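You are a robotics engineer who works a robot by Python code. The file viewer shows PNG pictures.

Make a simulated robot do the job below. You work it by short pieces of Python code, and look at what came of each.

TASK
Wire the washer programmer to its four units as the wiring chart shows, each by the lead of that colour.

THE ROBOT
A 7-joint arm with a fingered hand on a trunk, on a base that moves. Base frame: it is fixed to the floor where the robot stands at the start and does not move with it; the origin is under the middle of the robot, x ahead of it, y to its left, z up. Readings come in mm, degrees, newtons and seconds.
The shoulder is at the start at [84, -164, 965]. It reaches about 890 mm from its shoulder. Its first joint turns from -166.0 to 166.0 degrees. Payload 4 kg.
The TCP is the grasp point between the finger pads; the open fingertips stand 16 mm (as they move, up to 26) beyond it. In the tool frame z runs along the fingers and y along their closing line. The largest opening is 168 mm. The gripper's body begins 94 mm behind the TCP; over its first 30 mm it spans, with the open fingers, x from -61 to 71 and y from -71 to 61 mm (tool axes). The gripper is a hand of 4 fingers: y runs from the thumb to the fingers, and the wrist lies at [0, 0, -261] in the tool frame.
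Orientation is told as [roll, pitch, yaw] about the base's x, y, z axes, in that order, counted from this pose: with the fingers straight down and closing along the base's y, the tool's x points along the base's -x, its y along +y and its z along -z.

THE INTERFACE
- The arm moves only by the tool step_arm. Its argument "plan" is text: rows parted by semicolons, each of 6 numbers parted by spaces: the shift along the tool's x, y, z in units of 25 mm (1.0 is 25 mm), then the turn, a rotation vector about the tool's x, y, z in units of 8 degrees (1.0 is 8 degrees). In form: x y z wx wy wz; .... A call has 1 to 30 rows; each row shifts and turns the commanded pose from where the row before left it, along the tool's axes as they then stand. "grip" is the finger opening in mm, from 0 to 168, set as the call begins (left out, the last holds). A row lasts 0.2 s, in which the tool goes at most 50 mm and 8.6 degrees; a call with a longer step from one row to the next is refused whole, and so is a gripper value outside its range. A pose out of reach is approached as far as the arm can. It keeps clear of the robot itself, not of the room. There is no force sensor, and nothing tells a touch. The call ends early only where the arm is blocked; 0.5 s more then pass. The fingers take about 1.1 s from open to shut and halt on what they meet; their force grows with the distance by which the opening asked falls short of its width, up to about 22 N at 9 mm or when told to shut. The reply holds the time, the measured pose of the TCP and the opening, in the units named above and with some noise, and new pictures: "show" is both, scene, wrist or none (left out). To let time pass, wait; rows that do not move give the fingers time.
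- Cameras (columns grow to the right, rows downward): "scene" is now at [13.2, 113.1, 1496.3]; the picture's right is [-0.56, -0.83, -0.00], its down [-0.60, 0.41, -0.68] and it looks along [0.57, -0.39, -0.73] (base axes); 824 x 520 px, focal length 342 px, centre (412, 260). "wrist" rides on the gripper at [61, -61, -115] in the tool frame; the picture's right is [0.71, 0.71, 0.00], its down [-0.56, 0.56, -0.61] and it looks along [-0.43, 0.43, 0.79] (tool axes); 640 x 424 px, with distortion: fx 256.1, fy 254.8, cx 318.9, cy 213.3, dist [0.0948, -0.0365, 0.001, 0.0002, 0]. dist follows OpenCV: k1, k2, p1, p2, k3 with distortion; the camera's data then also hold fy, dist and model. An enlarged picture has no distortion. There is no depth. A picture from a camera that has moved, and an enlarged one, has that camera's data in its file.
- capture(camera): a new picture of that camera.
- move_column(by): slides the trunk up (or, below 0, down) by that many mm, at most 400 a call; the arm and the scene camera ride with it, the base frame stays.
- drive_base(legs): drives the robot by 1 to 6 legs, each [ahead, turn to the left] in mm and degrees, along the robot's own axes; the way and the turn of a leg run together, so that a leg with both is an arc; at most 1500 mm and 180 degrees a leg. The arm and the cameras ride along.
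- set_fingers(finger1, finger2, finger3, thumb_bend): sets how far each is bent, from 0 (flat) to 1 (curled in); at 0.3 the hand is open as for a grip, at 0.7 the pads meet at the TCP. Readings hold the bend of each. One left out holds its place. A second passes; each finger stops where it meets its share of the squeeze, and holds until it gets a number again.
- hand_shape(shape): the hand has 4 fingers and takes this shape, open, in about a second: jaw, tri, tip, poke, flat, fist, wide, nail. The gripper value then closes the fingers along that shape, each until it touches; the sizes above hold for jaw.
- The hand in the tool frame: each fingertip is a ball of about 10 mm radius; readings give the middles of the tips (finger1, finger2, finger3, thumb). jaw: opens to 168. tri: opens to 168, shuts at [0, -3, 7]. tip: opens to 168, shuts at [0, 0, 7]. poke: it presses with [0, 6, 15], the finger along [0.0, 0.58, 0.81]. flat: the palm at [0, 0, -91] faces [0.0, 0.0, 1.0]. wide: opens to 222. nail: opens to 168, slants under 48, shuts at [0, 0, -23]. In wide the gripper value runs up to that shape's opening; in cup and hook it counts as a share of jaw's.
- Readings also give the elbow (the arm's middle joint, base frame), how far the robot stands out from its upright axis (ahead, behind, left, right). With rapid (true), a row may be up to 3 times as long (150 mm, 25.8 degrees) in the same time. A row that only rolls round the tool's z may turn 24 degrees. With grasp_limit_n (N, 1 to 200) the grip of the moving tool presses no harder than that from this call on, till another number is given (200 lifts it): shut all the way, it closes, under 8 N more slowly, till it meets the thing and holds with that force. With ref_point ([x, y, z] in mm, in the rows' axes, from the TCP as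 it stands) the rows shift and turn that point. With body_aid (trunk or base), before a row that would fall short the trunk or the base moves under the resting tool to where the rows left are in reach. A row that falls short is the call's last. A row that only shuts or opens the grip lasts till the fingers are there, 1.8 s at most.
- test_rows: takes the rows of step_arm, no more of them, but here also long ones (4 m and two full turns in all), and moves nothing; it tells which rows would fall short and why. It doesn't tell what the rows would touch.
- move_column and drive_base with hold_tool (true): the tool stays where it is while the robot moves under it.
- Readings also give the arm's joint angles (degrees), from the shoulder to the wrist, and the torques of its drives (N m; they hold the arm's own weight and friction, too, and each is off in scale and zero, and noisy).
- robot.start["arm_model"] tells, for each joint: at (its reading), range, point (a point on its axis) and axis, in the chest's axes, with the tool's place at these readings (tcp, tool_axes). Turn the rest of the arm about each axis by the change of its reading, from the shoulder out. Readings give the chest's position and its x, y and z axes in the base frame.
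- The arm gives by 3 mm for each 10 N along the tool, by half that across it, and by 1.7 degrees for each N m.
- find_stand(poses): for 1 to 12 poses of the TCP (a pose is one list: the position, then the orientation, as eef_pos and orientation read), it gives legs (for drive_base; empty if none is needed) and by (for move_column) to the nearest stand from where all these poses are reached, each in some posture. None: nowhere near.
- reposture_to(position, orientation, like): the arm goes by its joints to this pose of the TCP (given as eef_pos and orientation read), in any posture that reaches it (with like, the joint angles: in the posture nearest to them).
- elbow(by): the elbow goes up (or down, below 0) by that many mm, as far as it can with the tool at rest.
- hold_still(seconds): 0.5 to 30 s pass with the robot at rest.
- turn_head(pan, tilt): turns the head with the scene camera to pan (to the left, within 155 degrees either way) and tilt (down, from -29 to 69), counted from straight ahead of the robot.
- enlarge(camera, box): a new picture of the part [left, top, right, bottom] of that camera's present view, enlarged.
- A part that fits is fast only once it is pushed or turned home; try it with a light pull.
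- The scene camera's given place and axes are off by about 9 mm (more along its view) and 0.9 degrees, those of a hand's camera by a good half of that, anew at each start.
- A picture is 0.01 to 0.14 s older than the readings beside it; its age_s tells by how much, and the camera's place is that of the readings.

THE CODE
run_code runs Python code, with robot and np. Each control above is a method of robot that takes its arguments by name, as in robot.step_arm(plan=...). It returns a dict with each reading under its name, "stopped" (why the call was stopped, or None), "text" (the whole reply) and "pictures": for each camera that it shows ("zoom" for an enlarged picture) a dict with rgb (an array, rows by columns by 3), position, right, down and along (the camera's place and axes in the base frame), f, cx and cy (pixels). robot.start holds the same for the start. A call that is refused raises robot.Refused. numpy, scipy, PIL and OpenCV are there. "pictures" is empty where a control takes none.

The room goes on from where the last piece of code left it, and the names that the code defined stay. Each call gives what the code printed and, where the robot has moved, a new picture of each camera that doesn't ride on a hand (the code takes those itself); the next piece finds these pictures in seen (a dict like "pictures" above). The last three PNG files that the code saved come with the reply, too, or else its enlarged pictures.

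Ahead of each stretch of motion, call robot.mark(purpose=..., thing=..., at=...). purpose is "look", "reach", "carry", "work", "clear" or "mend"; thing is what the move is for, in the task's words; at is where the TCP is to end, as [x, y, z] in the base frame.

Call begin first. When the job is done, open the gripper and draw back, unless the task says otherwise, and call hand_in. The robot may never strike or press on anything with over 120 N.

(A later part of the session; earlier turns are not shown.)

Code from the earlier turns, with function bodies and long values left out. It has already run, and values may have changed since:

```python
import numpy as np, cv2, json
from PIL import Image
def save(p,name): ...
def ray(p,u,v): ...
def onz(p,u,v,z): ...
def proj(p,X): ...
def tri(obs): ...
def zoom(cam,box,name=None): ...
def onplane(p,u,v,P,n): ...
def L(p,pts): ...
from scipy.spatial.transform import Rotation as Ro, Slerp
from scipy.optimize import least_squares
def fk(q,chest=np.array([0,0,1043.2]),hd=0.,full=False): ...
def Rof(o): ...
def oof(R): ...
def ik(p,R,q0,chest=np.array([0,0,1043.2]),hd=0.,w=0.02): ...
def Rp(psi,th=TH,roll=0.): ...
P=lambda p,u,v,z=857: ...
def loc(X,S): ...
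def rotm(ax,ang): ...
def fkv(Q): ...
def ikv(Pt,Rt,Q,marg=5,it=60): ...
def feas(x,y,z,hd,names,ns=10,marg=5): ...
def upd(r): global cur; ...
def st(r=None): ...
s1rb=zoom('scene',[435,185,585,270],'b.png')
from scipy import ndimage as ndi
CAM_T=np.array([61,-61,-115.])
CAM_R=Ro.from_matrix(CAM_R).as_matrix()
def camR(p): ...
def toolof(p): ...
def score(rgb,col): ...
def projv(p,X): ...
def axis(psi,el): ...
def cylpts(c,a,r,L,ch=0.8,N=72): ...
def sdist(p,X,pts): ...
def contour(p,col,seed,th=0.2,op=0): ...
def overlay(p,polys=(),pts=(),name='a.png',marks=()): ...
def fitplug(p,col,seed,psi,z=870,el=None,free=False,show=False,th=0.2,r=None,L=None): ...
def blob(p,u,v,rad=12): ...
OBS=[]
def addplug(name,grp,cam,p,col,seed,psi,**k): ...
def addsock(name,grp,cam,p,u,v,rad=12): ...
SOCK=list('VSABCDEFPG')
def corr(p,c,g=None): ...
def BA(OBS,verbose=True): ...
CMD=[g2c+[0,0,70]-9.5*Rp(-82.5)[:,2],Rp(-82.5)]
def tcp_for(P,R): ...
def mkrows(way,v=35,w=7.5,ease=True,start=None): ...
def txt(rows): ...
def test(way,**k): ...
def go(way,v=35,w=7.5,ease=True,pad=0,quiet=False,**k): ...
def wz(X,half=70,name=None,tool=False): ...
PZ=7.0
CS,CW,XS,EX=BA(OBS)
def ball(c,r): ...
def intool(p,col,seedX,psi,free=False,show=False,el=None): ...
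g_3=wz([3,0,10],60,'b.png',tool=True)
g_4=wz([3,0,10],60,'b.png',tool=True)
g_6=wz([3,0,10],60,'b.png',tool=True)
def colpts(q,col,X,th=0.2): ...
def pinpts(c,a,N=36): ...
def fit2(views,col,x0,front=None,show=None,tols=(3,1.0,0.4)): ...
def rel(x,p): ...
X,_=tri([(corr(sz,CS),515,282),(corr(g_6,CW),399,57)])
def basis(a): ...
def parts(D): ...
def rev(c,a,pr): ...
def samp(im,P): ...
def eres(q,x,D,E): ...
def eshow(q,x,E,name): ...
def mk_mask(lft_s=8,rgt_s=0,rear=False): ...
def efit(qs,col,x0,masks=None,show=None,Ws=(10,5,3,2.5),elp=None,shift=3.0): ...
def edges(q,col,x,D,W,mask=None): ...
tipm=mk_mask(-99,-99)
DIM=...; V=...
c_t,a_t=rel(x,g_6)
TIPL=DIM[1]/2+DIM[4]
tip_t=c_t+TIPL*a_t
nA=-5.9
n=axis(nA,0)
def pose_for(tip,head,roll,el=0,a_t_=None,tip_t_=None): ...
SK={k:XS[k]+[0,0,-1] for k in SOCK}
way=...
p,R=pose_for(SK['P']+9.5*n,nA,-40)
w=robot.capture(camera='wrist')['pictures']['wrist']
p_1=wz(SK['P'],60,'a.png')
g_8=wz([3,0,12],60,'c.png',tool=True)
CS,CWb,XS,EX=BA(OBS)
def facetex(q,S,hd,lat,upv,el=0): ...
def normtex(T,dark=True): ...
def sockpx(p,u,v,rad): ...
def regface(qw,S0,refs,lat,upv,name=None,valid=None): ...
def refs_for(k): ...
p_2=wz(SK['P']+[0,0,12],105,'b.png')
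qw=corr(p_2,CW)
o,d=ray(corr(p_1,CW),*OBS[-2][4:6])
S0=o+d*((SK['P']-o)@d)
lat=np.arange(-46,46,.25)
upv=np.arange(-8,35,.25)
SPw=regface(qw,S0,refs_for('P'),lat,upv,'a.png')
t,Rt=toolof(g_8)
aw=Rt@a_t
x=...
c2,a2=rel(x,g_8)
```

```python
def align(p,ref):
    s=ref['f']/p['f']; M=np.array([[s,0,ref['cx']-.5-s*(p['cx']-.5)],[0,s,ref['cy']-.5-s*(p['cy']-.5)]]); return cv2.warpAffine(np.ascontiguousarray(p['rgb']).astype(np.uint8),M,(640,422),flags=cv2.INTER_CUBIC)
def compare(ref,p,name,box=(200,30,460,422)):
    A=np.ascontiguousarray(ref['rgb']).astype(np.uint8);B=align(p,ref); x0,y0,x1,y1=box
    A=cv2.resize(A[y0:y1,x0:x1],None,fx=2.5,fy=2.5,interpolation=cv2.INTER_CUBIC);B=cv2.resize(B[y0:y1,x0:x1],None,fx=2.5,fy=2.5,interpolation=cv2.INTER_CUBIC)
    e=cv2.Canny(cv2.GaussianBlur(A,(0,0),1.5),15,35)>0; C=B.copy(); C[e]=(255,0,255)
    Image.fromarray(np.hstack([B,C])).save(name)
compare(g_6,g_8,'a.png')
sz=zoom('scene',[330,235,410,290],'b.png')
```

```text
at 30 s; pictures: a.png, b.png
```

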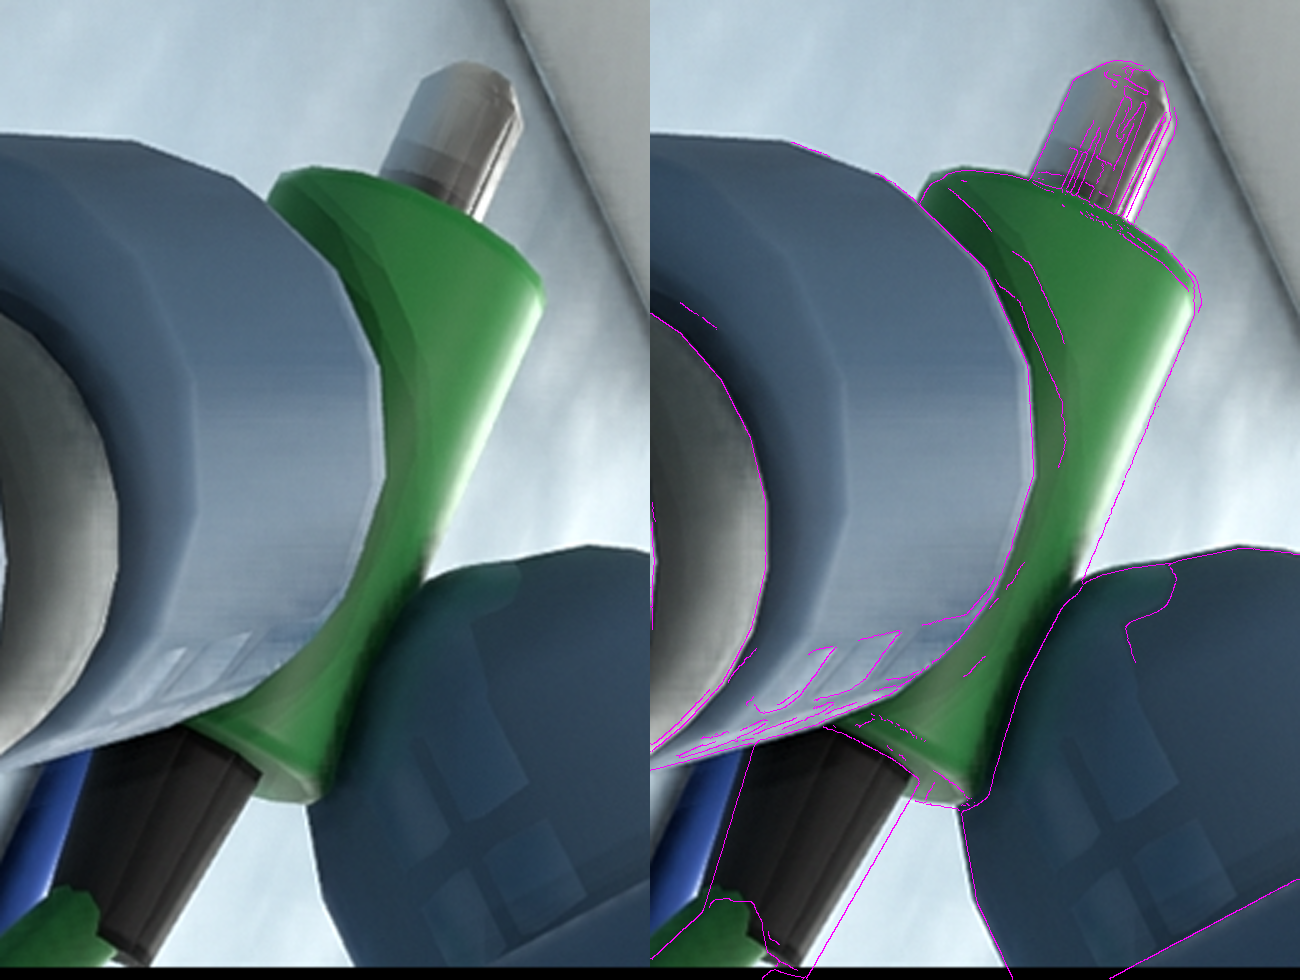

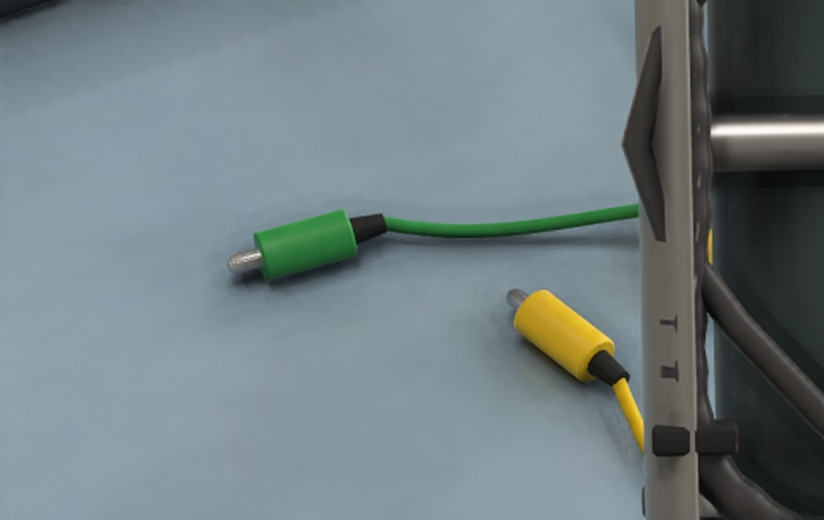

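```python
LAT,UPV=np.meshgrid(lat,upv); VAL=(UPV>12)|(np.hypot(LAT,UPV)<7)
def normtex(T,dark=True):
    hi=ndi.gaussian_filter(ndi.maximum_filter(ndi.gaussian_filter(T,3),61),12); lo=ndi.gaussian_filter(ndi.minimum_filter(T,41),6); lo=np.minimum(lo,hi*.62)
    return np.clip(((T-lo)/(hi-lo+1e-6)-.2)/.6,0,1)
p_2=wz(SK['P']+[0,10,12],125); qw=corr(p_2,CW)
SPw=regface(qw,SPw,refs_for('P'),lat,upv,'c.png',VAL)
print('dist tex',np.linalg.norm(SPw-qw['position']),'BA',np.linalg.norm(XS['P']-corr(p_2,CWb)['position']))
def move_tip(p,target,head=None,roll=None,**k):
    """shift the commanded pose so that the pin's tip, as seen in picture p, comes to target"""
    t,Rt=toolof(p); d=np.array(target)-(t+Rt@tip_t); print('shift',loc(d,0*d)); return go([(CMD[0]+d,CMD[1])],**k)
t,Rt=toolof(p_2); aw=Rt@a_t; print('axis',np.degrees(np.arctan2(aw[1],aw[0])),np.degrees(np.arcsin(aw[2])))
r=move_tip(p_2,SPw-9*n,v=12,pad=1)
p_3=wz(SPw+[0,10,8],125,'b.png'); qw=corr(p_3,CW); t,Rt=toolof(p_3)
p_3z=wz(SPw-10*n,54,'a.png')
SP2=regface(qw,SPw,refs_for('P'),lat,upv,None,VAL); print('tip rel socket',loc(t+Rt@tip_t,SP2))
uv=blob(p_3z,*projv(corr(p_3z,CW),SP2)[0],50); print(uv,projv(corr(p_3z,CW),SP2))
X2,e=tri([(corr(p_3z,CW),*uv),(corr(p_1,CW),297.5,170.0)]); print('tri',X2,e,'tip rel',loc(t+Rt@tip_t,X2))
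```

```text
face [ 724.43 -418.37  900.79] [-0.7   1.17  0.35 -0.07 -0.17] cost 56.7
dist tex 179.8879825315139 BA 183.1377000063848
axis -5.906318023873604 -0.28974738139991013
shift [34.65  9.04 -3.46]
t 31.5 err [ 1.33  0.71 -0.61] [ 0.1   0.27 -0.12] q [15.1, 13.5, 41.2, 110.9, 17.5, -29.7, 60.8] 
 bend [0.05, 0.65, 1.0, 0.7] tips [-0.1, 18.3, 8.4] [0.1, -6.2, 5.8] chest z 1094.8
face [ 724.56 -419.34  901.02] [ 0.13 -0.97  0.23 -0.23 -0.41] cost 426.7
tip rel socket [-9.63  1.67 -1.81]
(np.float64(366.30354084950926), np.float64(135.1167080131987)) [[365.38 134.19]]
tri [ 723.86 -417.48  901.58] [0.3, 0.3] tip rel [-8.75 -0.11 -2.37]
at 32 s; pictures: scene, c.png, b.png, a.png
```

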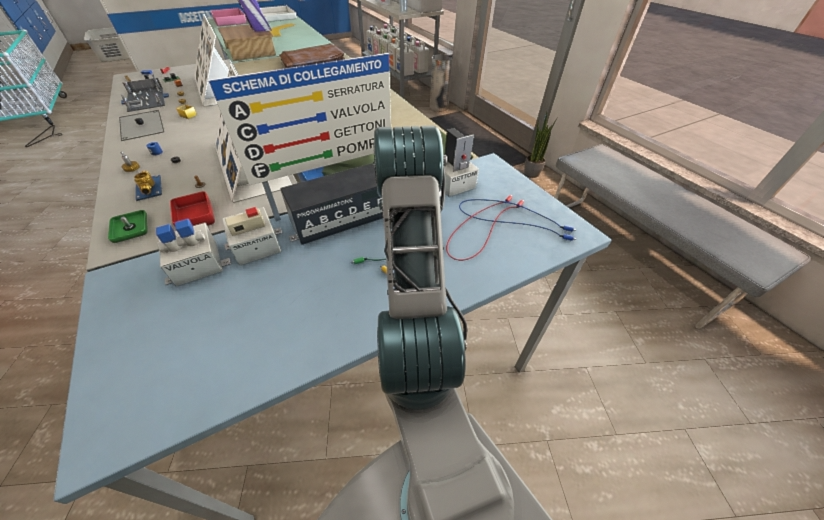

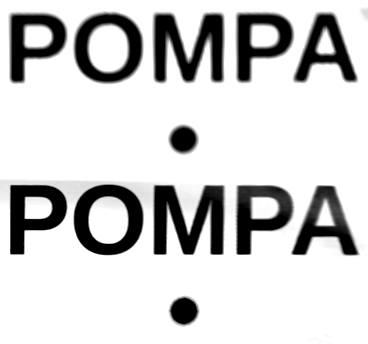

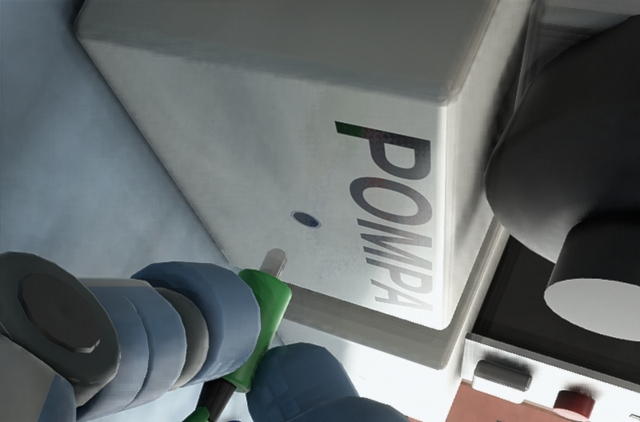

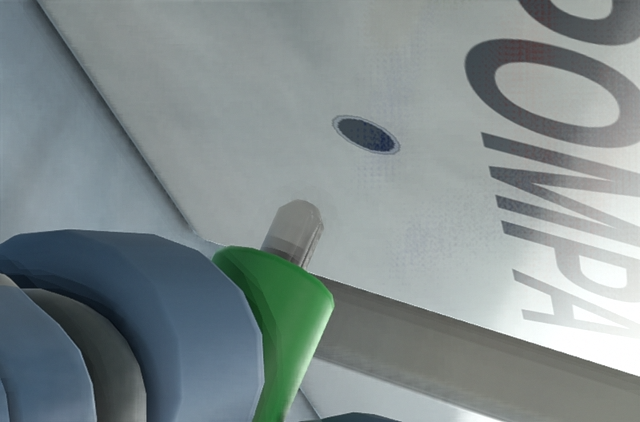

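```python
robot.mark(purpose='work',thing='green plug into the POMPA socket',at=[float(v) for v in CMD[0]+19*n])
SPe=(SP2+X2)/2
def sock_rel(S,rad=50,name='a.png',half=54,dark=True):
    """new close picture; the socket is put on its ray at the distance of the estimate S"""
    p=wz(S-6*n,half); q=corr(p,CW); t,Rt=toolof(p); uv=blob(p,*projv(q,S)[0],rad); o,d=ray(q,*uv); S2=o+d*((S-o)@d); tip=t+Rt@tip_t
    overlay(q,[rev(t+Rt@c_t,Rt@a_t,pp) for pp in parts(DIM)[:2]],[[uv]],name=name,marks=[S2,tip+n*((S2-tip)@n)])
    print('socket',S2,'tip rel',loc(tip,S2)); return p,S2
r=move_tip(p_3z,SPe-2*n,v=4,pad=1)
p_4,S4=sock_rel(SPe); save(p_4,'b.png')
```

```text
shift [ 7.19 -0.78  2.09]
t 32.5 err [ 0.85  0.72 -0.9 ] [ 0.1   0.27 -0.12] q [15.1, 13.3, 41.6, 109.2, 17.6, -28.4, 60.6] 
 bend [0.05, 0.65, 1.0, 0.7] tips [-0.1, 18.3, 8.4] [0.1, -6.2, 5.8] chest z 1094.8
socket [ 724.21 -418.39  901.24] tip rel [-2.04  0.09  0.55]
at 32 s; pictures: scene, a.png, b.png
```

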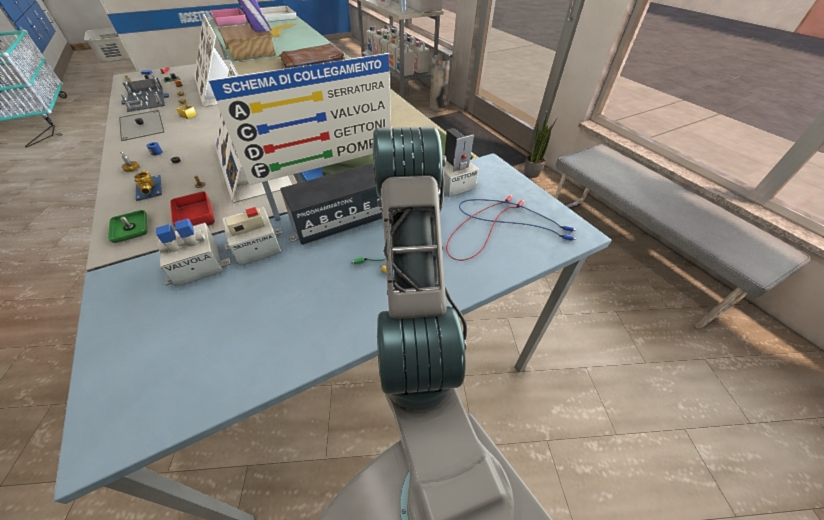

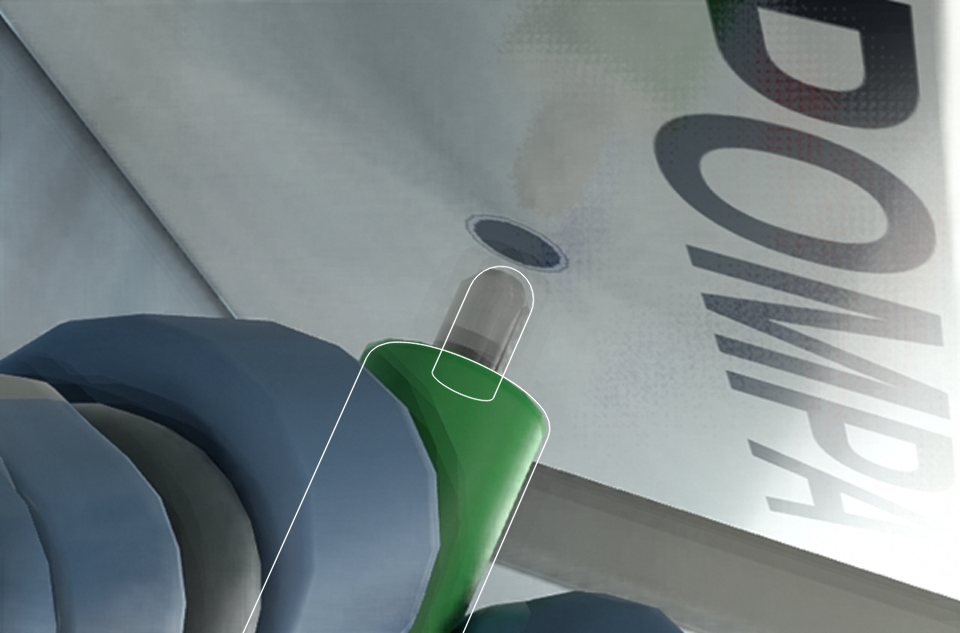

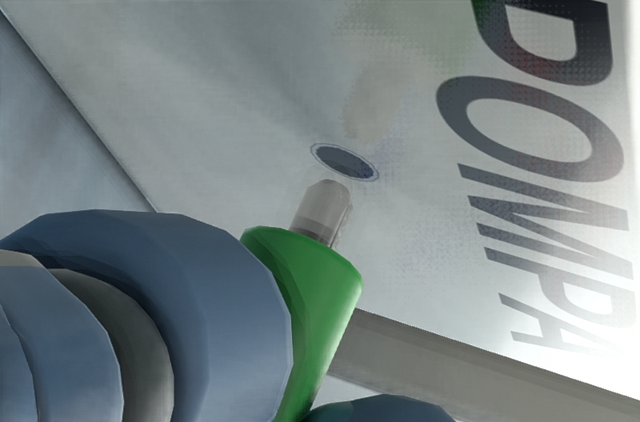

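```python
tq0=np.array(cur['joint torques'])
r=go([(CMD[0]+6*n-[0,0,0.3],CMD[1])],v=2,pad=1,ease=False); print(np.array(r['joint torques'])-tq0)
p_5=wz(SPe-6*n,54,'a.png'); t,Rt=toolof(p_5); print('tip rel',loc(t+Rt@tip_t,SPe))
g_9=wz([3,0,12],60,tool=True); compare(g_8,g_9,'b.png')
```

```text
t 33.6 err [0.19 0.04 0.6 ] [ 0.02  0.25 -0.07] q [15.0, 13.1, 42.2, 107.9, 17.7, -27.7, 60.6] 
 bend [0.05, 0.68, 1.0, 0.71] tips [-0.2, 13.8, 6.5] [0.1, -2.5, 3.6] chest z 1094.8
[ 0.57  0.15  0.2  -0.13 -0.14  0.13 -0.08]
tip rel [2.28 0.27 0.23]
at 34 s; pictures: scene, a.png, b.png
```

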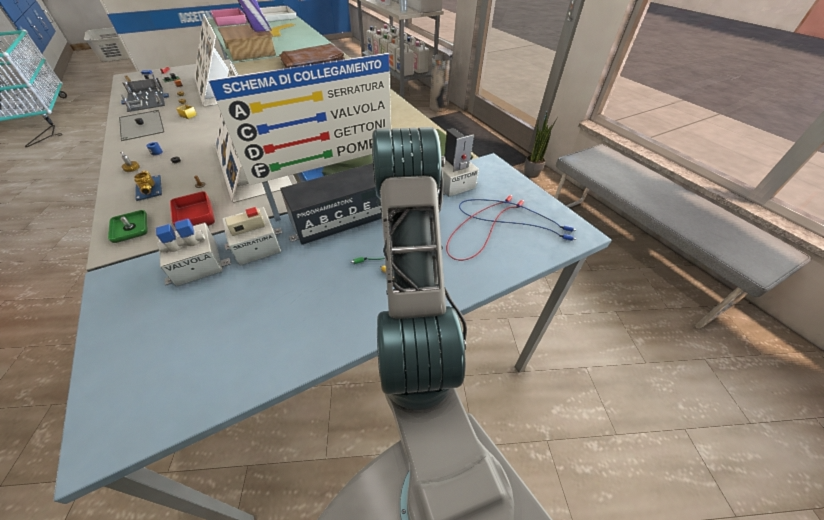

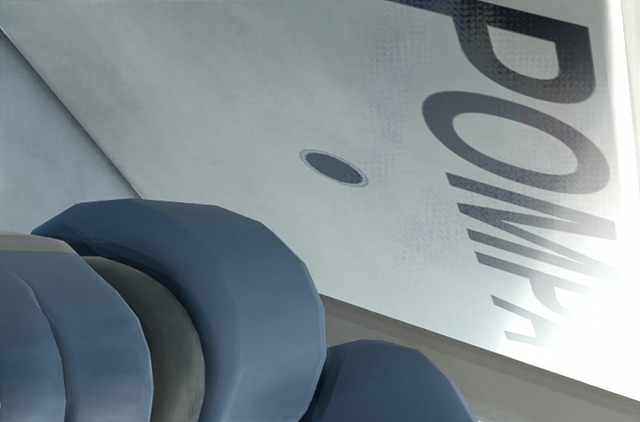

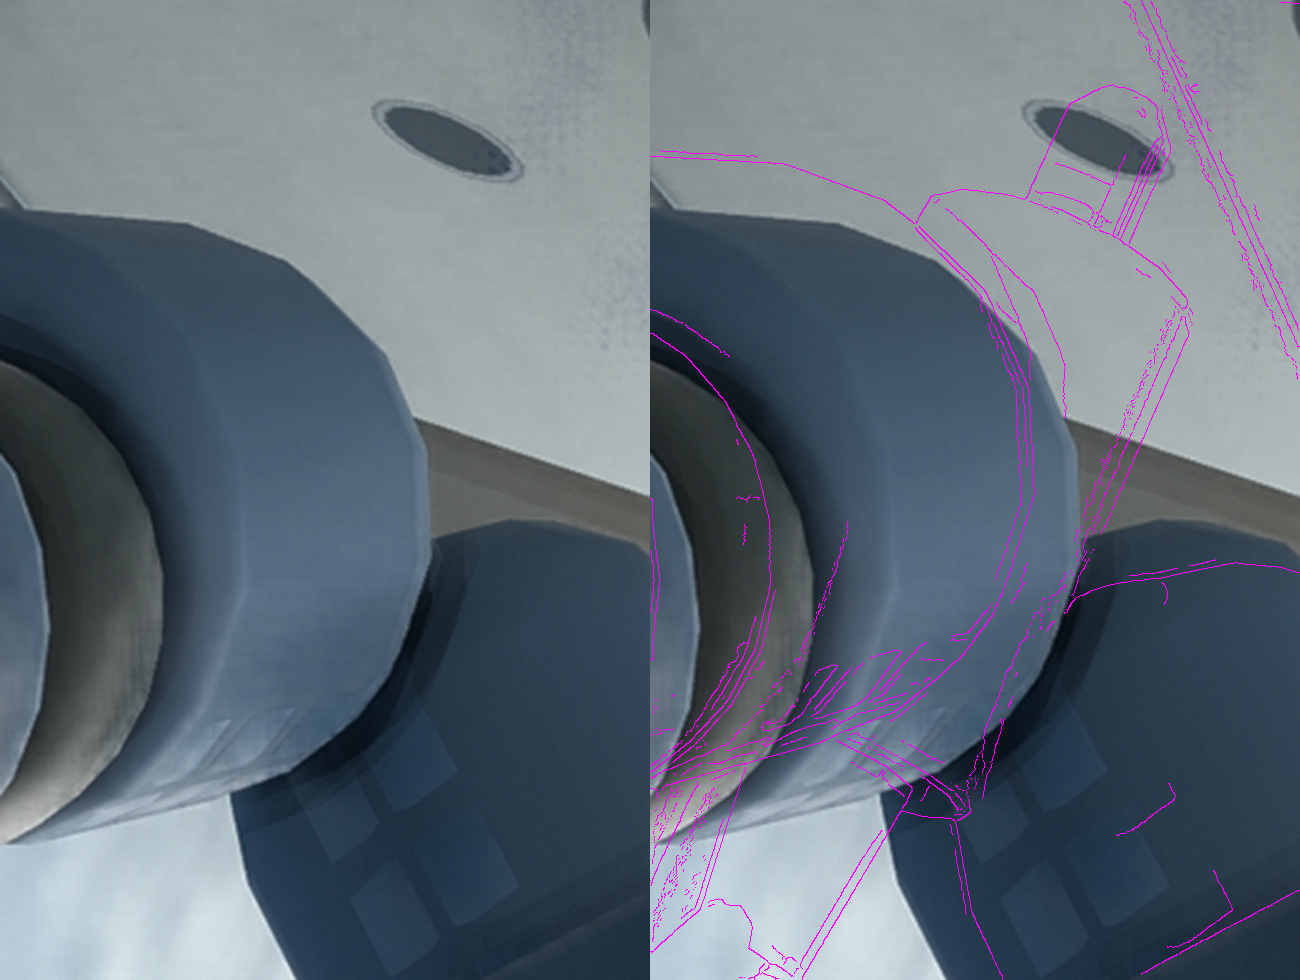

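```python
w=robot.capture(camera='wrist')['pictures']['wrist']; save(w,'a.png')
sz=zoom('scene',[330,160,490,290],'b.png')
wl=zoom('wrist',[0,0,330,260],'c.png')
```

```text
at 34 s; pictures: a.png, b.png, c.png
```

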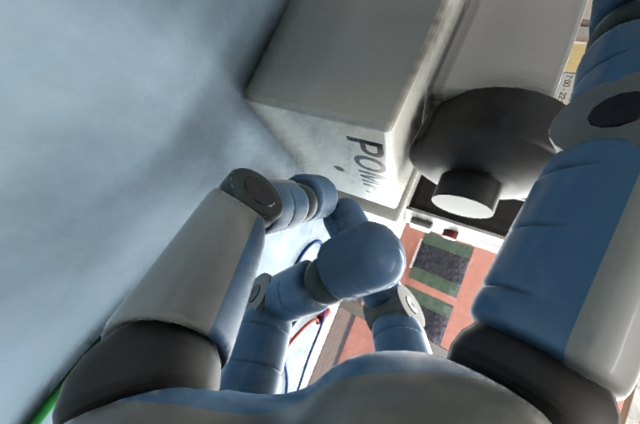

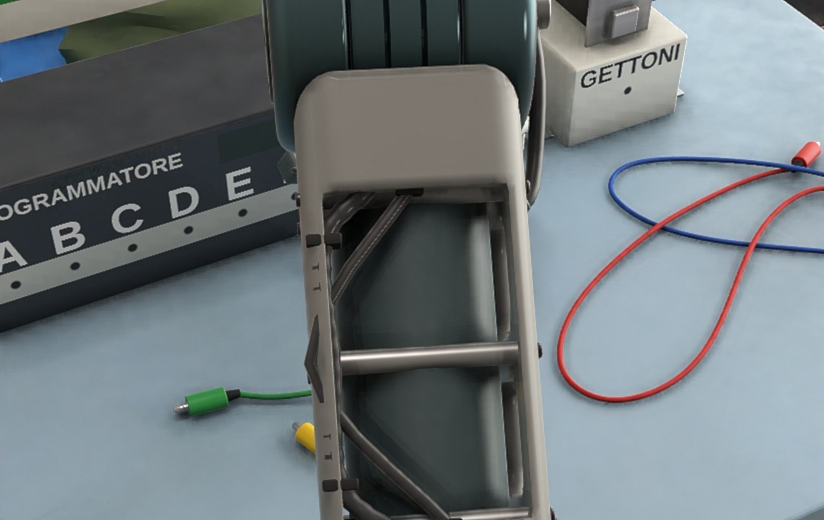

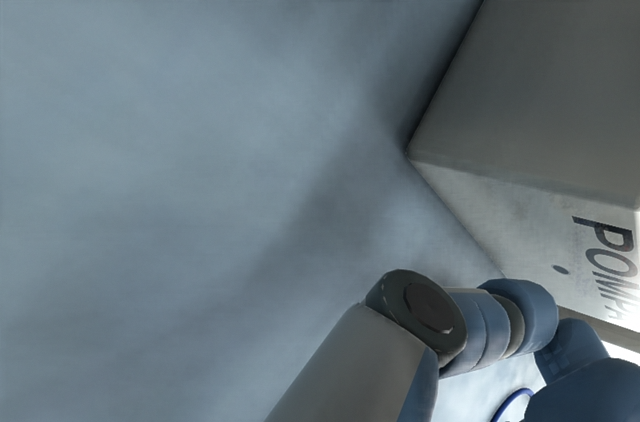

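```python
R=Rp(-25); P=np.array([640,-400,935.])
robot.mark(purpose='mend',thing='green plug that slipped out in front of POMPA',at=[float(v) for v in tcp_for(P,R)])
upd(robot.set_fingers(finger2=0.645,thumb_bend=0.645)); print(cur['bend'],cur['fingertips'])
r=go([(CMD[0]-45*n+[0,0,10],CMD[1]),(tcp_for(P,R),R)],v=25,w=7,pad=1)
w=robot.capture(camera='wrist')['pictures']['wrist']; save(w,'a.png')
```

```text
[0.05, 0.64, 1.0, 0.65] [[123.7, -0.3, -12.7], [-0.2, 22.6, 7.2], [23.3, 0.7, -52.2], [0.4, -20.8, 6.6]]
t 37.2 err [-0.51  1.71  0.35] [-0.13  0.06 -0.04] q [28.3, 17.2, 24.8, 114.7, -14.3, -2.6, 74.4] 
 bend [0.05, 0.64, 1.0, 0.65] tips [-0.2, 22.6, 7.2] [-0.6, -22.0, 6.3] chest z 1094.8
at 37 s; pictures: scene, a.png
```

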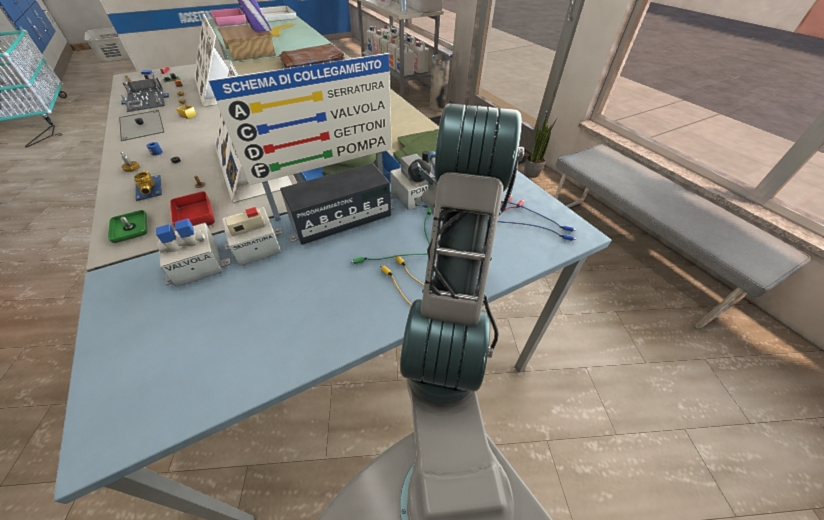

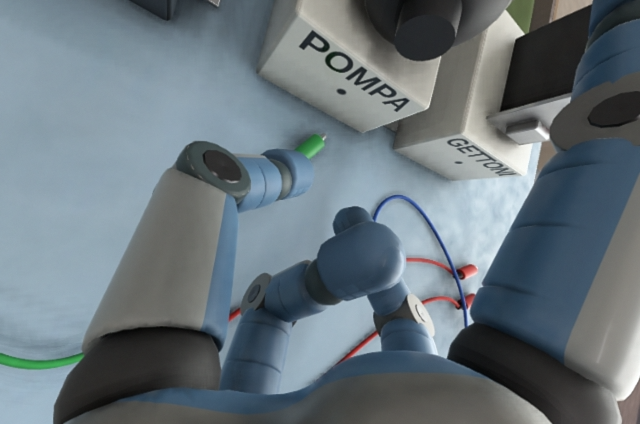

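```python
g_10=zoom('wrist',[270,75,390,165],'b.png'); q=corr(g_10,CW)
c0=onz(corr(w,CW),311,146,869.7); print(c0, onz(corr(w,CW),326,136,869.7))
d=onz(corr(w,CW),326,136,869.7)-c0; ps=np.degrees(np.arctan2(d[1],d[0]))
x=efit([q],'g',np.r_[c0,ps,0],[mk_mask(-4,-4)],Ws=(16,8,4,2.5),elp=(0,.05),show=['a.png']); print(loc(x[:3],SPe))
p_6=wz(SPe,54); print(addsock('P','w4','wrist',p_6,*projv(corr(p_6,CW),SPe)[0],45))
G_1=wz(XS['G'],54,'c.png'); print(addsock('G','w4','wrist',G_1,*projv(corr(G_1,CW),XS['G'])[0],40))
addsock('P','w3b','wrist',p_3z,366.3,135.1,50)
OBS=[o for o in OBS if not(o[0]=='G' and o[1]=='w3')]
CS,CWb,XS,EX=BA(OBS); print(CW)
sz=zoom('scene',[340,170,460,290])
```

```text
[ 690.29 -419.11  869.7 ] [ 703.07 -432.1   869.7 ]
efit [ 686.99 -416.9   869.87  -40.71    0.  ] sd [0.1  0.14 0.25 0.1  0.03] res 0.1 [[152, 21, 0]]
[-37.18  -2.32 -31.42]
(np.float64(345.7866749737742), np.float64(202.3885205280944))
(np.float64(328.46923621049666), np.float64(212.85169960816665))
scene [-1.29 -1.36 24.07  0.32  0.54 -0.51] 
wrist [-1.28  1.4   0.75  0.13 -0.08 -0.1 ] [1.26 1.21 1.56 0.12 0.17 0.18] 
scale 0.9826 zplug 868.8 1.6 zsock 901.5 cost 9.218408911812578
A [760.27 -68.95 901.48] [1.29 0.86 1.32]
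B [ 756.12 -110.88  901.48] [1.25 0.86 1.32]
C [ 752.02 -152.81  901.48] [1.22 0.87 1.32]
D [ 747.86 -194.75  901.48] [1.21 0.89 1.32]
E [ 743.72 -236.7   901.48] [1.21 0.93 1.32]
F [ 739.6  -278.66  901.48] [1.22 0.97 1.32]
G [ 710.36 -573.82  901.53] [1.26 1.64 1.31]
P [ 725.54 -423.49  901.43] [1.09 0.97 1.25]
S [774.47  75.8  901.49] [1.4  0.93 1.32]
V [789.29 225.42 901.46] [1.73 1.22 1.32]
g1 [603.43 135.45 868.79] [0.88 1.09 1.58]
g2 [565.26 129.49 868.79] [0.86 1.12 1.56]
y1 [ 548.24 -174.64  868.77] [1.08 0.87 1.59]
y2 [ 558.83 -215.47  868.82] [1.14 0.85 1.6 ]
[('g1', 'w0', array([-0.2, -0.1]), np.float64(1.009)), ('g2', 'w0', array([ 0. , -0.2]), np.float64(1.0)), ('y1', 'w0', array([ 0.5, -0.1]), np.float64(1.005)), ('y2', 'w0', array([-0.2, -0.2]), np.float64(0.997)), ('g1', 'w1', array([0. , 0.1]), np.float64(1.002)), ('g2', 'w1', array([0.1, 0.3]), np.float64(0.999)), ('g2', 'w2', array([-0.2, -0.3]), np.float64(0.998))]
[-3.43  0.72 -2.44 -0.01 -0.1   0.06]
at 37 s; pictures: b.png, a.png, c.png
```

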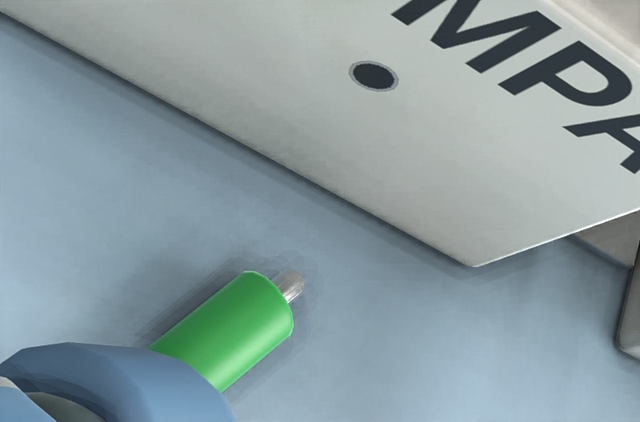

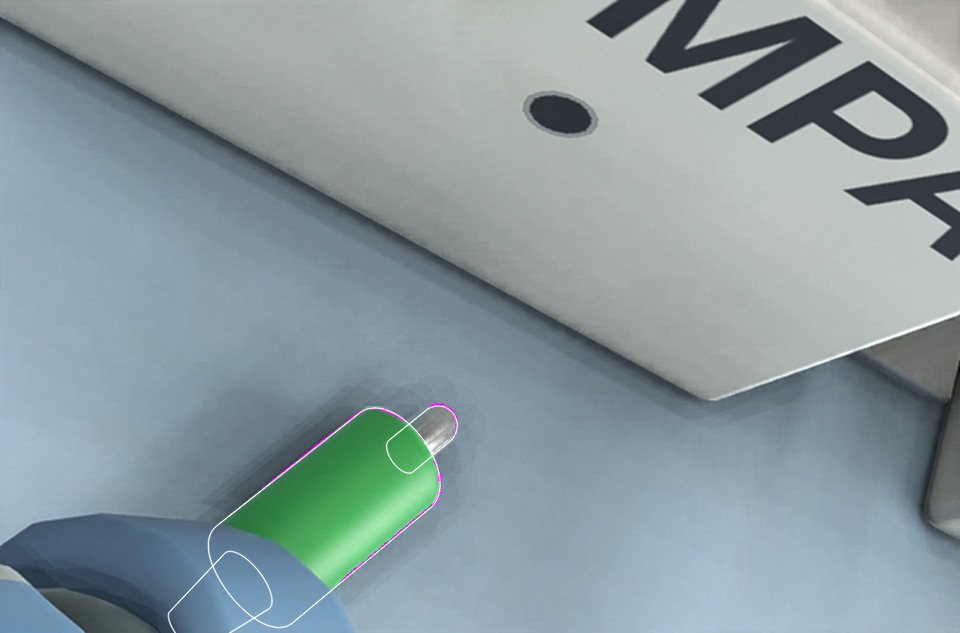

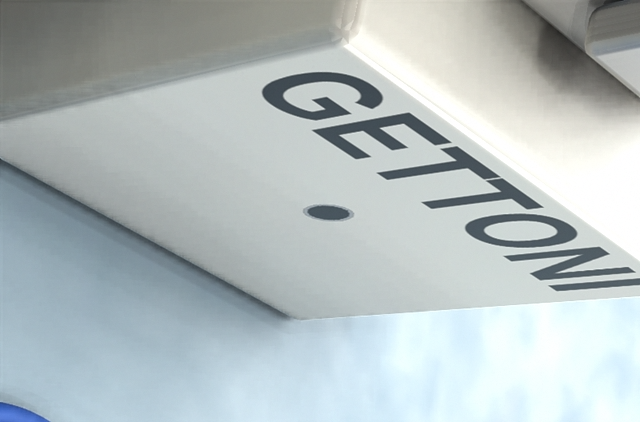

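```python
dt=CAM_R@(CWb[:3]-CW[:3]); print('shift in tool',dt); dt[1]=1.0
CWold=CW.copy(); CW=np.r_[CW[:3]+CAM_R.T@dt,CWb[3:]]; print(CW)
ZP=868.5; SK={k:XS[k].copy() for k in SOCK}; nA=np.degrees(np.arctan2(SK['G'][0]-SK['V'][0],SK['V'][1]-SK['G'][1])); n=axis(nA,0); lft=np.array([-n[1],n[0],0]); print(nA)
sz=zoom('scene',[335,200,445,300],'a.png')
sg=zoom('scene',[330,235,410,290]); x=efit([corr(sg,CS)],'g',np.r_[onz(corr(sg,CS),305,245,ZP),72,0],[tipm],Ws=(16,8,4,2.5),elp=(0,.05),show=['b.png'])
cg=onz(corr(sg,CS),*projv(corr(sg,CS),x[:3])[0],ZP); print(cg)
q=corr(s1rb,CS); tg={'g1':(cg,x[3],0),'g2':(np.array([650,-385,ZP]),-60,0),'y1':(XS['y1'],14,0),'y2':(XS['y2'],14,0)}
for k,a,b in [('r1',(421,86),(390,115)),('r2',(484,111),(452,146)),('b1',(775,274),(688,257)),('b2',(775,324),(686,305))]:
    A,B=onz(q,*a,ZP),onz(q,*b,ZP); d=A-B; tg[k]=((A+B)/2,np.degrees(np.arctan2(d[1],d[0])),0); print(k,tg[k])
for k,ro in dict(A=0,C=0,D=0,F=0,S=0,P=-40,G=-40,V=40).items(): tg[k]=(SK[k]-13*n,nA,ro)
names=list(tg); print(names)
for x_,y_ in [(0,0),(60,-60),(20,-150),(60,-150),(100,-150),(20,-220),(60,-220),(100,-220),(20,-290),(60,-290)]:
    e,Q=feas(x_,y_,1095,-7,names,ns=12,marg=10); print(x_,y_,np.round(e).astype(int))
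```

```text
shift in tool [-0.25  3.28  2.1 ]
[-2.89  0.13 -0.24  0.13 -0.08 -0.1 ]
-5.639864334146374
efit [ 628.16 -140.5   859.53   76.81   -0.  ] sd [1.01 0.42 1.12 0.13 0.03] res 0.13 [[148, 13, 50]]
[ 620.14 -137.22  868.5 ]
r1 (array([ 597.37, -672.36,  868.5 ]), np.float64(-73.95521892817268), 0)
r2 (array([ 557.99, -683.3 ,  868.5 ]), np.float64(-71.91317550093706), 0)
b1 (array([ 394.84, -712.44,  868.5 ]), np.float64(-141.3278802301548), 0)
b2 (array([ 369.9 , -679.93,  868.5 ]), np.float64(-142.5558845195558), 0)
['g1', 'g2', 'y1', 'y2', 'r1', 'r2', 'b1', 'b2', 'A', 'C', 'D', 'F', 'S', 'P', 'G', 'V']
0 0 [ 0  0  0  0  0  0 67 43  0  0  0  0  0  0  0  0]
60 -60 [0 0 0 0 0 0 9 0 0 0 0 0 0 0 0 0]
20 -150 [0 0 0 0 0 0 0 0 0 0 0 0 0 0 0 0]
60 -150 [0 0 0 0 0 0 0 0 0 0 0 0 0 0 0 0]
100 -150 [0 0 8 0 0 0 0 0 0 0 0 0 0 0 0 0]
20 -220 [0 0 0 0 0 0 0 0 0 0 0 0 0 0 0 0]
60 -220 [0 0 0 0 0 0 0 0 0 0 0 0 0 0 0 0]
100 -220 [ 0  0 26 10  0  0  0  0  0  0  0  0  0  0  0  0]
20 -290 [0 0 0 0 0 0 0 0 0 0 0 0 0 0 0 0]
60 -290 [0 0 0 0 0 0 0 0 0 0 0 0 0 0 0 0]
at 37 s; pictures: a.png, b.png
```

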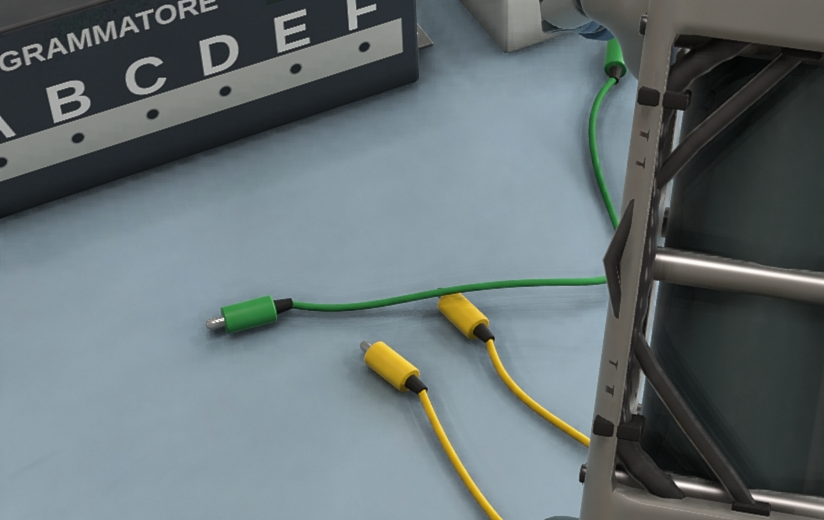

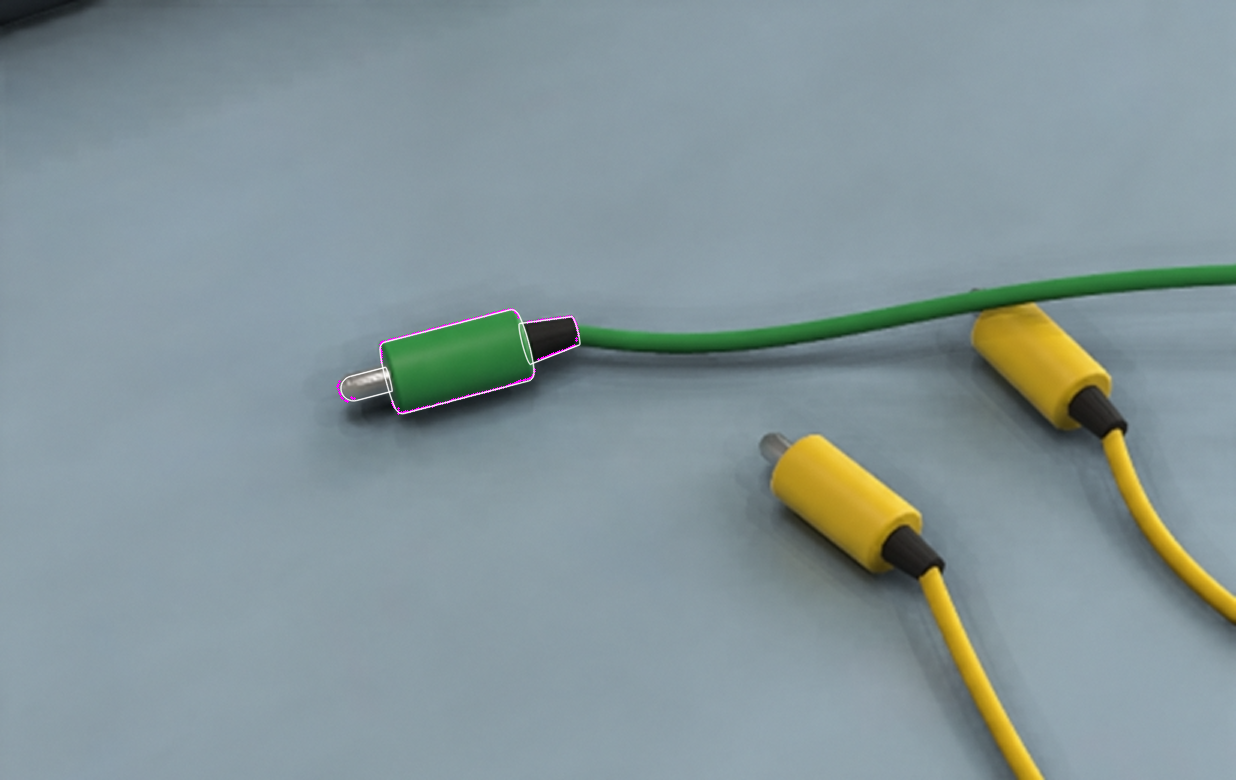

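```python
def hover(c,psi,h=22,back=2.0):
    R=Rp(psi); return tcp_for(np.array([c[0],c[1],ZP+3.3+h])-back*axis(psi,0),R),R
x4=efit([corr(g_4,CW)],'g',V[4][1],[tipm],Ws=(24,12,6,3,2.5),elp=(0,.05)); rel(x4,g_4)
x6=efit([corr(g_6,CW)],'g',np.r_[564.44,129.89,893,-72.1,2.6],[mk_mask()],Ws=(12,6,4,3,2.5)); rel(x6,g_6)
psi=76.8; way=[(tcp_for([630,-250,945],Rp(30)),Rp(30)),hover(cg,psi-4,45),hover(cg,psi)]
test(way)
robot.mark(purpose='reach',thing='green lead, free plug',at=[float(v) for v in hover(cg,psi,0)[0]])
r=go(way,pad=1)
def look_plug(col,c,psi,mask=None,show='a.png',half=60):
    p=wz(c,half); q=corr(p,CW); u,v=projv(q,c)[0]; S=score(p['rgb'],col); m=ndi.binary_erosion(S>.22,iterations=14); lab,k=ndi.label(m)
    cs=np.array(ndi.center_of_mass(m,lab,range(1,k+1)))[:,::-1]; uv=cs[np.argmin(np.linalg.norm(cs-[u,v],axis=1))]
    x=efit([q],col,np.r_[onz(q,*uv,ZP),psi,0],[mask or tipm],Ws=(16,8,4,2.5),elp=(0,.05),show=[show] if show else None); rel(x,p); return p,x
h_1,x=look_plug('g',cg,psi)
```

```text
efit [567.97 131.04 869.01 -80.93  -0.01] sd [0.02 0.03 0.06 0.03 0.03] res 0.19 [[385, 34, 62]]
 in tool [ 1.99 -0.22 12.52] axis [ 0.7  -0.01  0.71] fwd 5.3 up -2.5
efit [563.91 128.15 892.9  -71.93   2.6 ] sd [0.07 0.09 0.16 0.2  0.37] res 0.18 [[134, 26, 98]]
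 in tool [-0.36  4.36 17.65] axis [ 0.73 -0.17  0.66] fwd 7.3 up -7.8
15 rows: every row is in reach
fingertips at the last pose, as now bent (base frame): [[637.0, -67.0, 996.0], [641.0, -144.0, 894.0], [614.0, -163.0, 953.0], [598.0, -134.0, 894.0]]
t 40.6 err [0.24 1.19 0.75] [-0.1   0.02 -0.1 ] q [38.1, 0.6, 55.5, 75.9, -69.5, 47.1, 29.0] 
 bend [0.05, 0.64, 1.0, 0.65] tips [-0.2, 22.6, 7.2] [-0.6, -22.0, 6.3] chest z 1094.8
efit [ 617.44 -137.11  869.25   77.04   -0.  ] sd [0.04 0.02 0.09 0.05 0.02] res 0.26 [[236, 22, 99]]
 in tool [-16.58  -1.4   25.43] axis [ 0.71 -0.    0.71] fwd 1.3 up -24.8
at 41 s; pictures: scene, a.png
```

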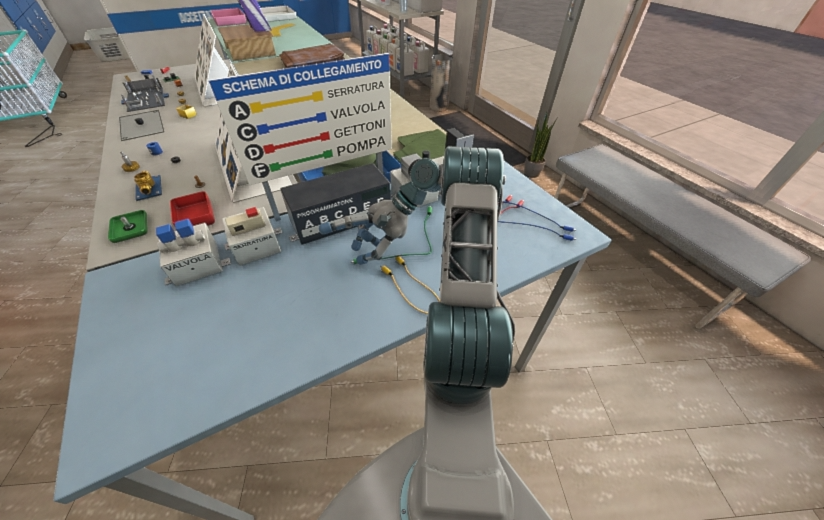

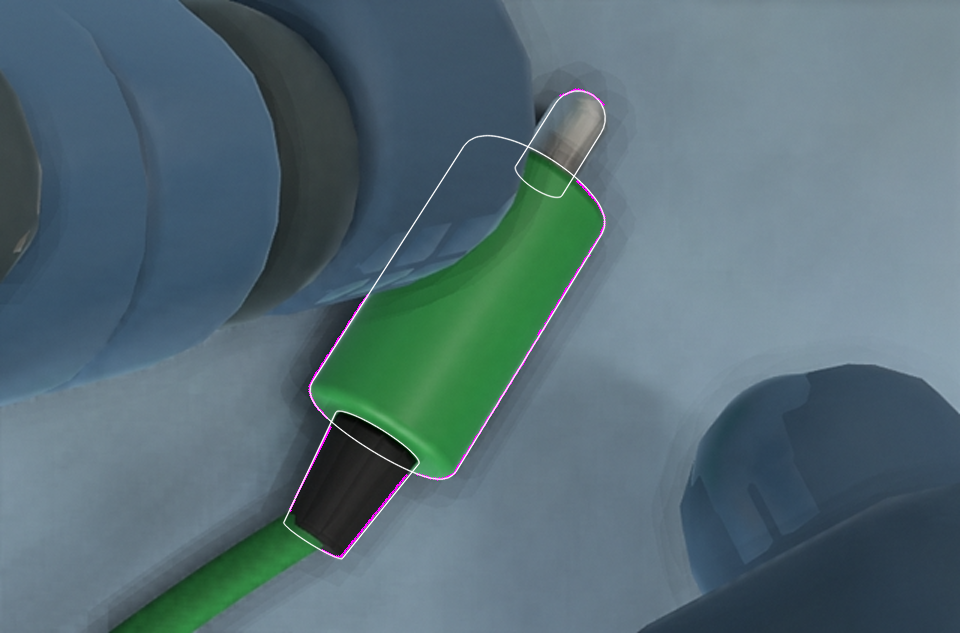

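```python
def descend(p,x,fwd=1.5,upw=-2.9,y0=0.3,v=8):
    t,Rt=toolof(p); R=Rp(x[3]); want=x[:3]-fwd*axis(x[3],0)-[0,0,upw]-y0*R[:,1]; d=want-(t+PZ*Rt[:,2])
    Rn=R@Rt.T@CMD[1] if abs(np.degrees(Ro.from_matrix(R@Rt.T).magnitude()))>.7 else CMD[1]
    Pn=CMD[0]+PZ*CMD[1][:,2]+d; print('descend',d)
    return go([(tcp_for(Pn-[0,0,d[2]*.6],Rn),Rn),(tcp_for(Pn,Rn),Rn)],v=v,pad=1)
tq0=np.array(cur['joint torques'])
r=descend(h_1,x); print(np.array(r['joint torques'])-tq0)
h_2,x=look_plug('g',x[:3],x[3])
```

```text
descend [ -1.78   0.24 -21.85]
t 42.0 err [0.73 0.44 0.4 ] [-0.18  0.12 -0.23] q [38.3, 0.3, 57.3, 77.3, -66.2, 45.8, 24.6] 
 bend [0.05, 0.64, 1.0, 0.65] tips [-0.2, 22.6, 7.2] [-0.6, -22.0, 6.3] chest z 1094.8
[-0.02  0.16  0.27  0.01 -0.1   0.13  0.02]
efit [ 618.93 -137.58  868.46   76.88    0.01] sd [0.03 0.02 0.06 0.03 0.03] res 0.17 [[390, 27, 80]]
 in tool [-0.93  0.36 11.  ] axis [ 0.71 -0.    0.71] fwd 2.2 up -3.5
at 42 s; pictures: scene, a.png
```

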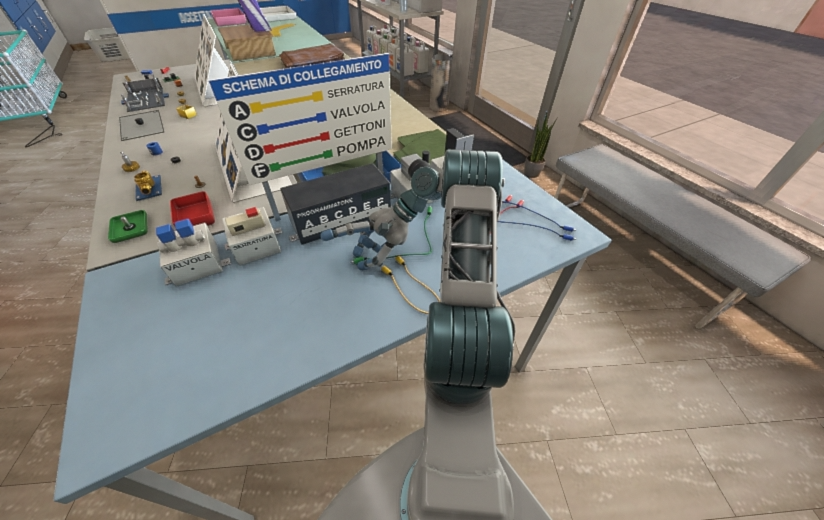

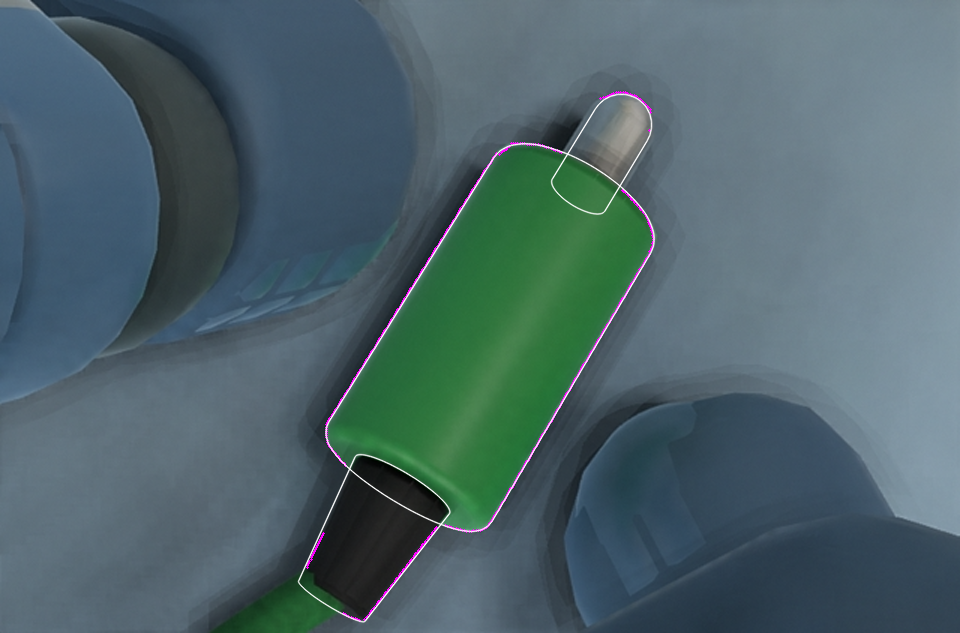

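```python
r=go([(CMD[0]-[0,0,2.2],CMD[1])],ease=False,pad=1); print(np.array(r['joint torques'])-tq0)
h_3,x=look_plug('g',x[:3],x[3],show=None)
sz=zoom('scene',[335,225,405,280],'a.png')
```

```text
t 42.9 err [ 0.53 -0.66  0.8 ] [ 0.  -0.  -0.1] q [38.3, 0.3, 57.5, 77.3, -66.1, 45.6, 24.3] 
 bend [0.05, 0.64, 1.0, 0.63] tips [0.4, 22.3, 6.0] [0.1, -23.1, 6.1] chest z 1094.8
[0.29 0.23 1.11 0.32 0.33 0.51 0.02]
efit [ 619.96 -136.9   869.22   76.82    0.01] sd [0.03 0.01 0.06 0.03 0.03] res 0.16 [[392, 29, 82]]
 in tool [-0.19  0.19  9.87] axis [ 0.71 -0.    0.71] fwd 1.9 up -2.2
at 43 s; pictures: scene, a.png
```

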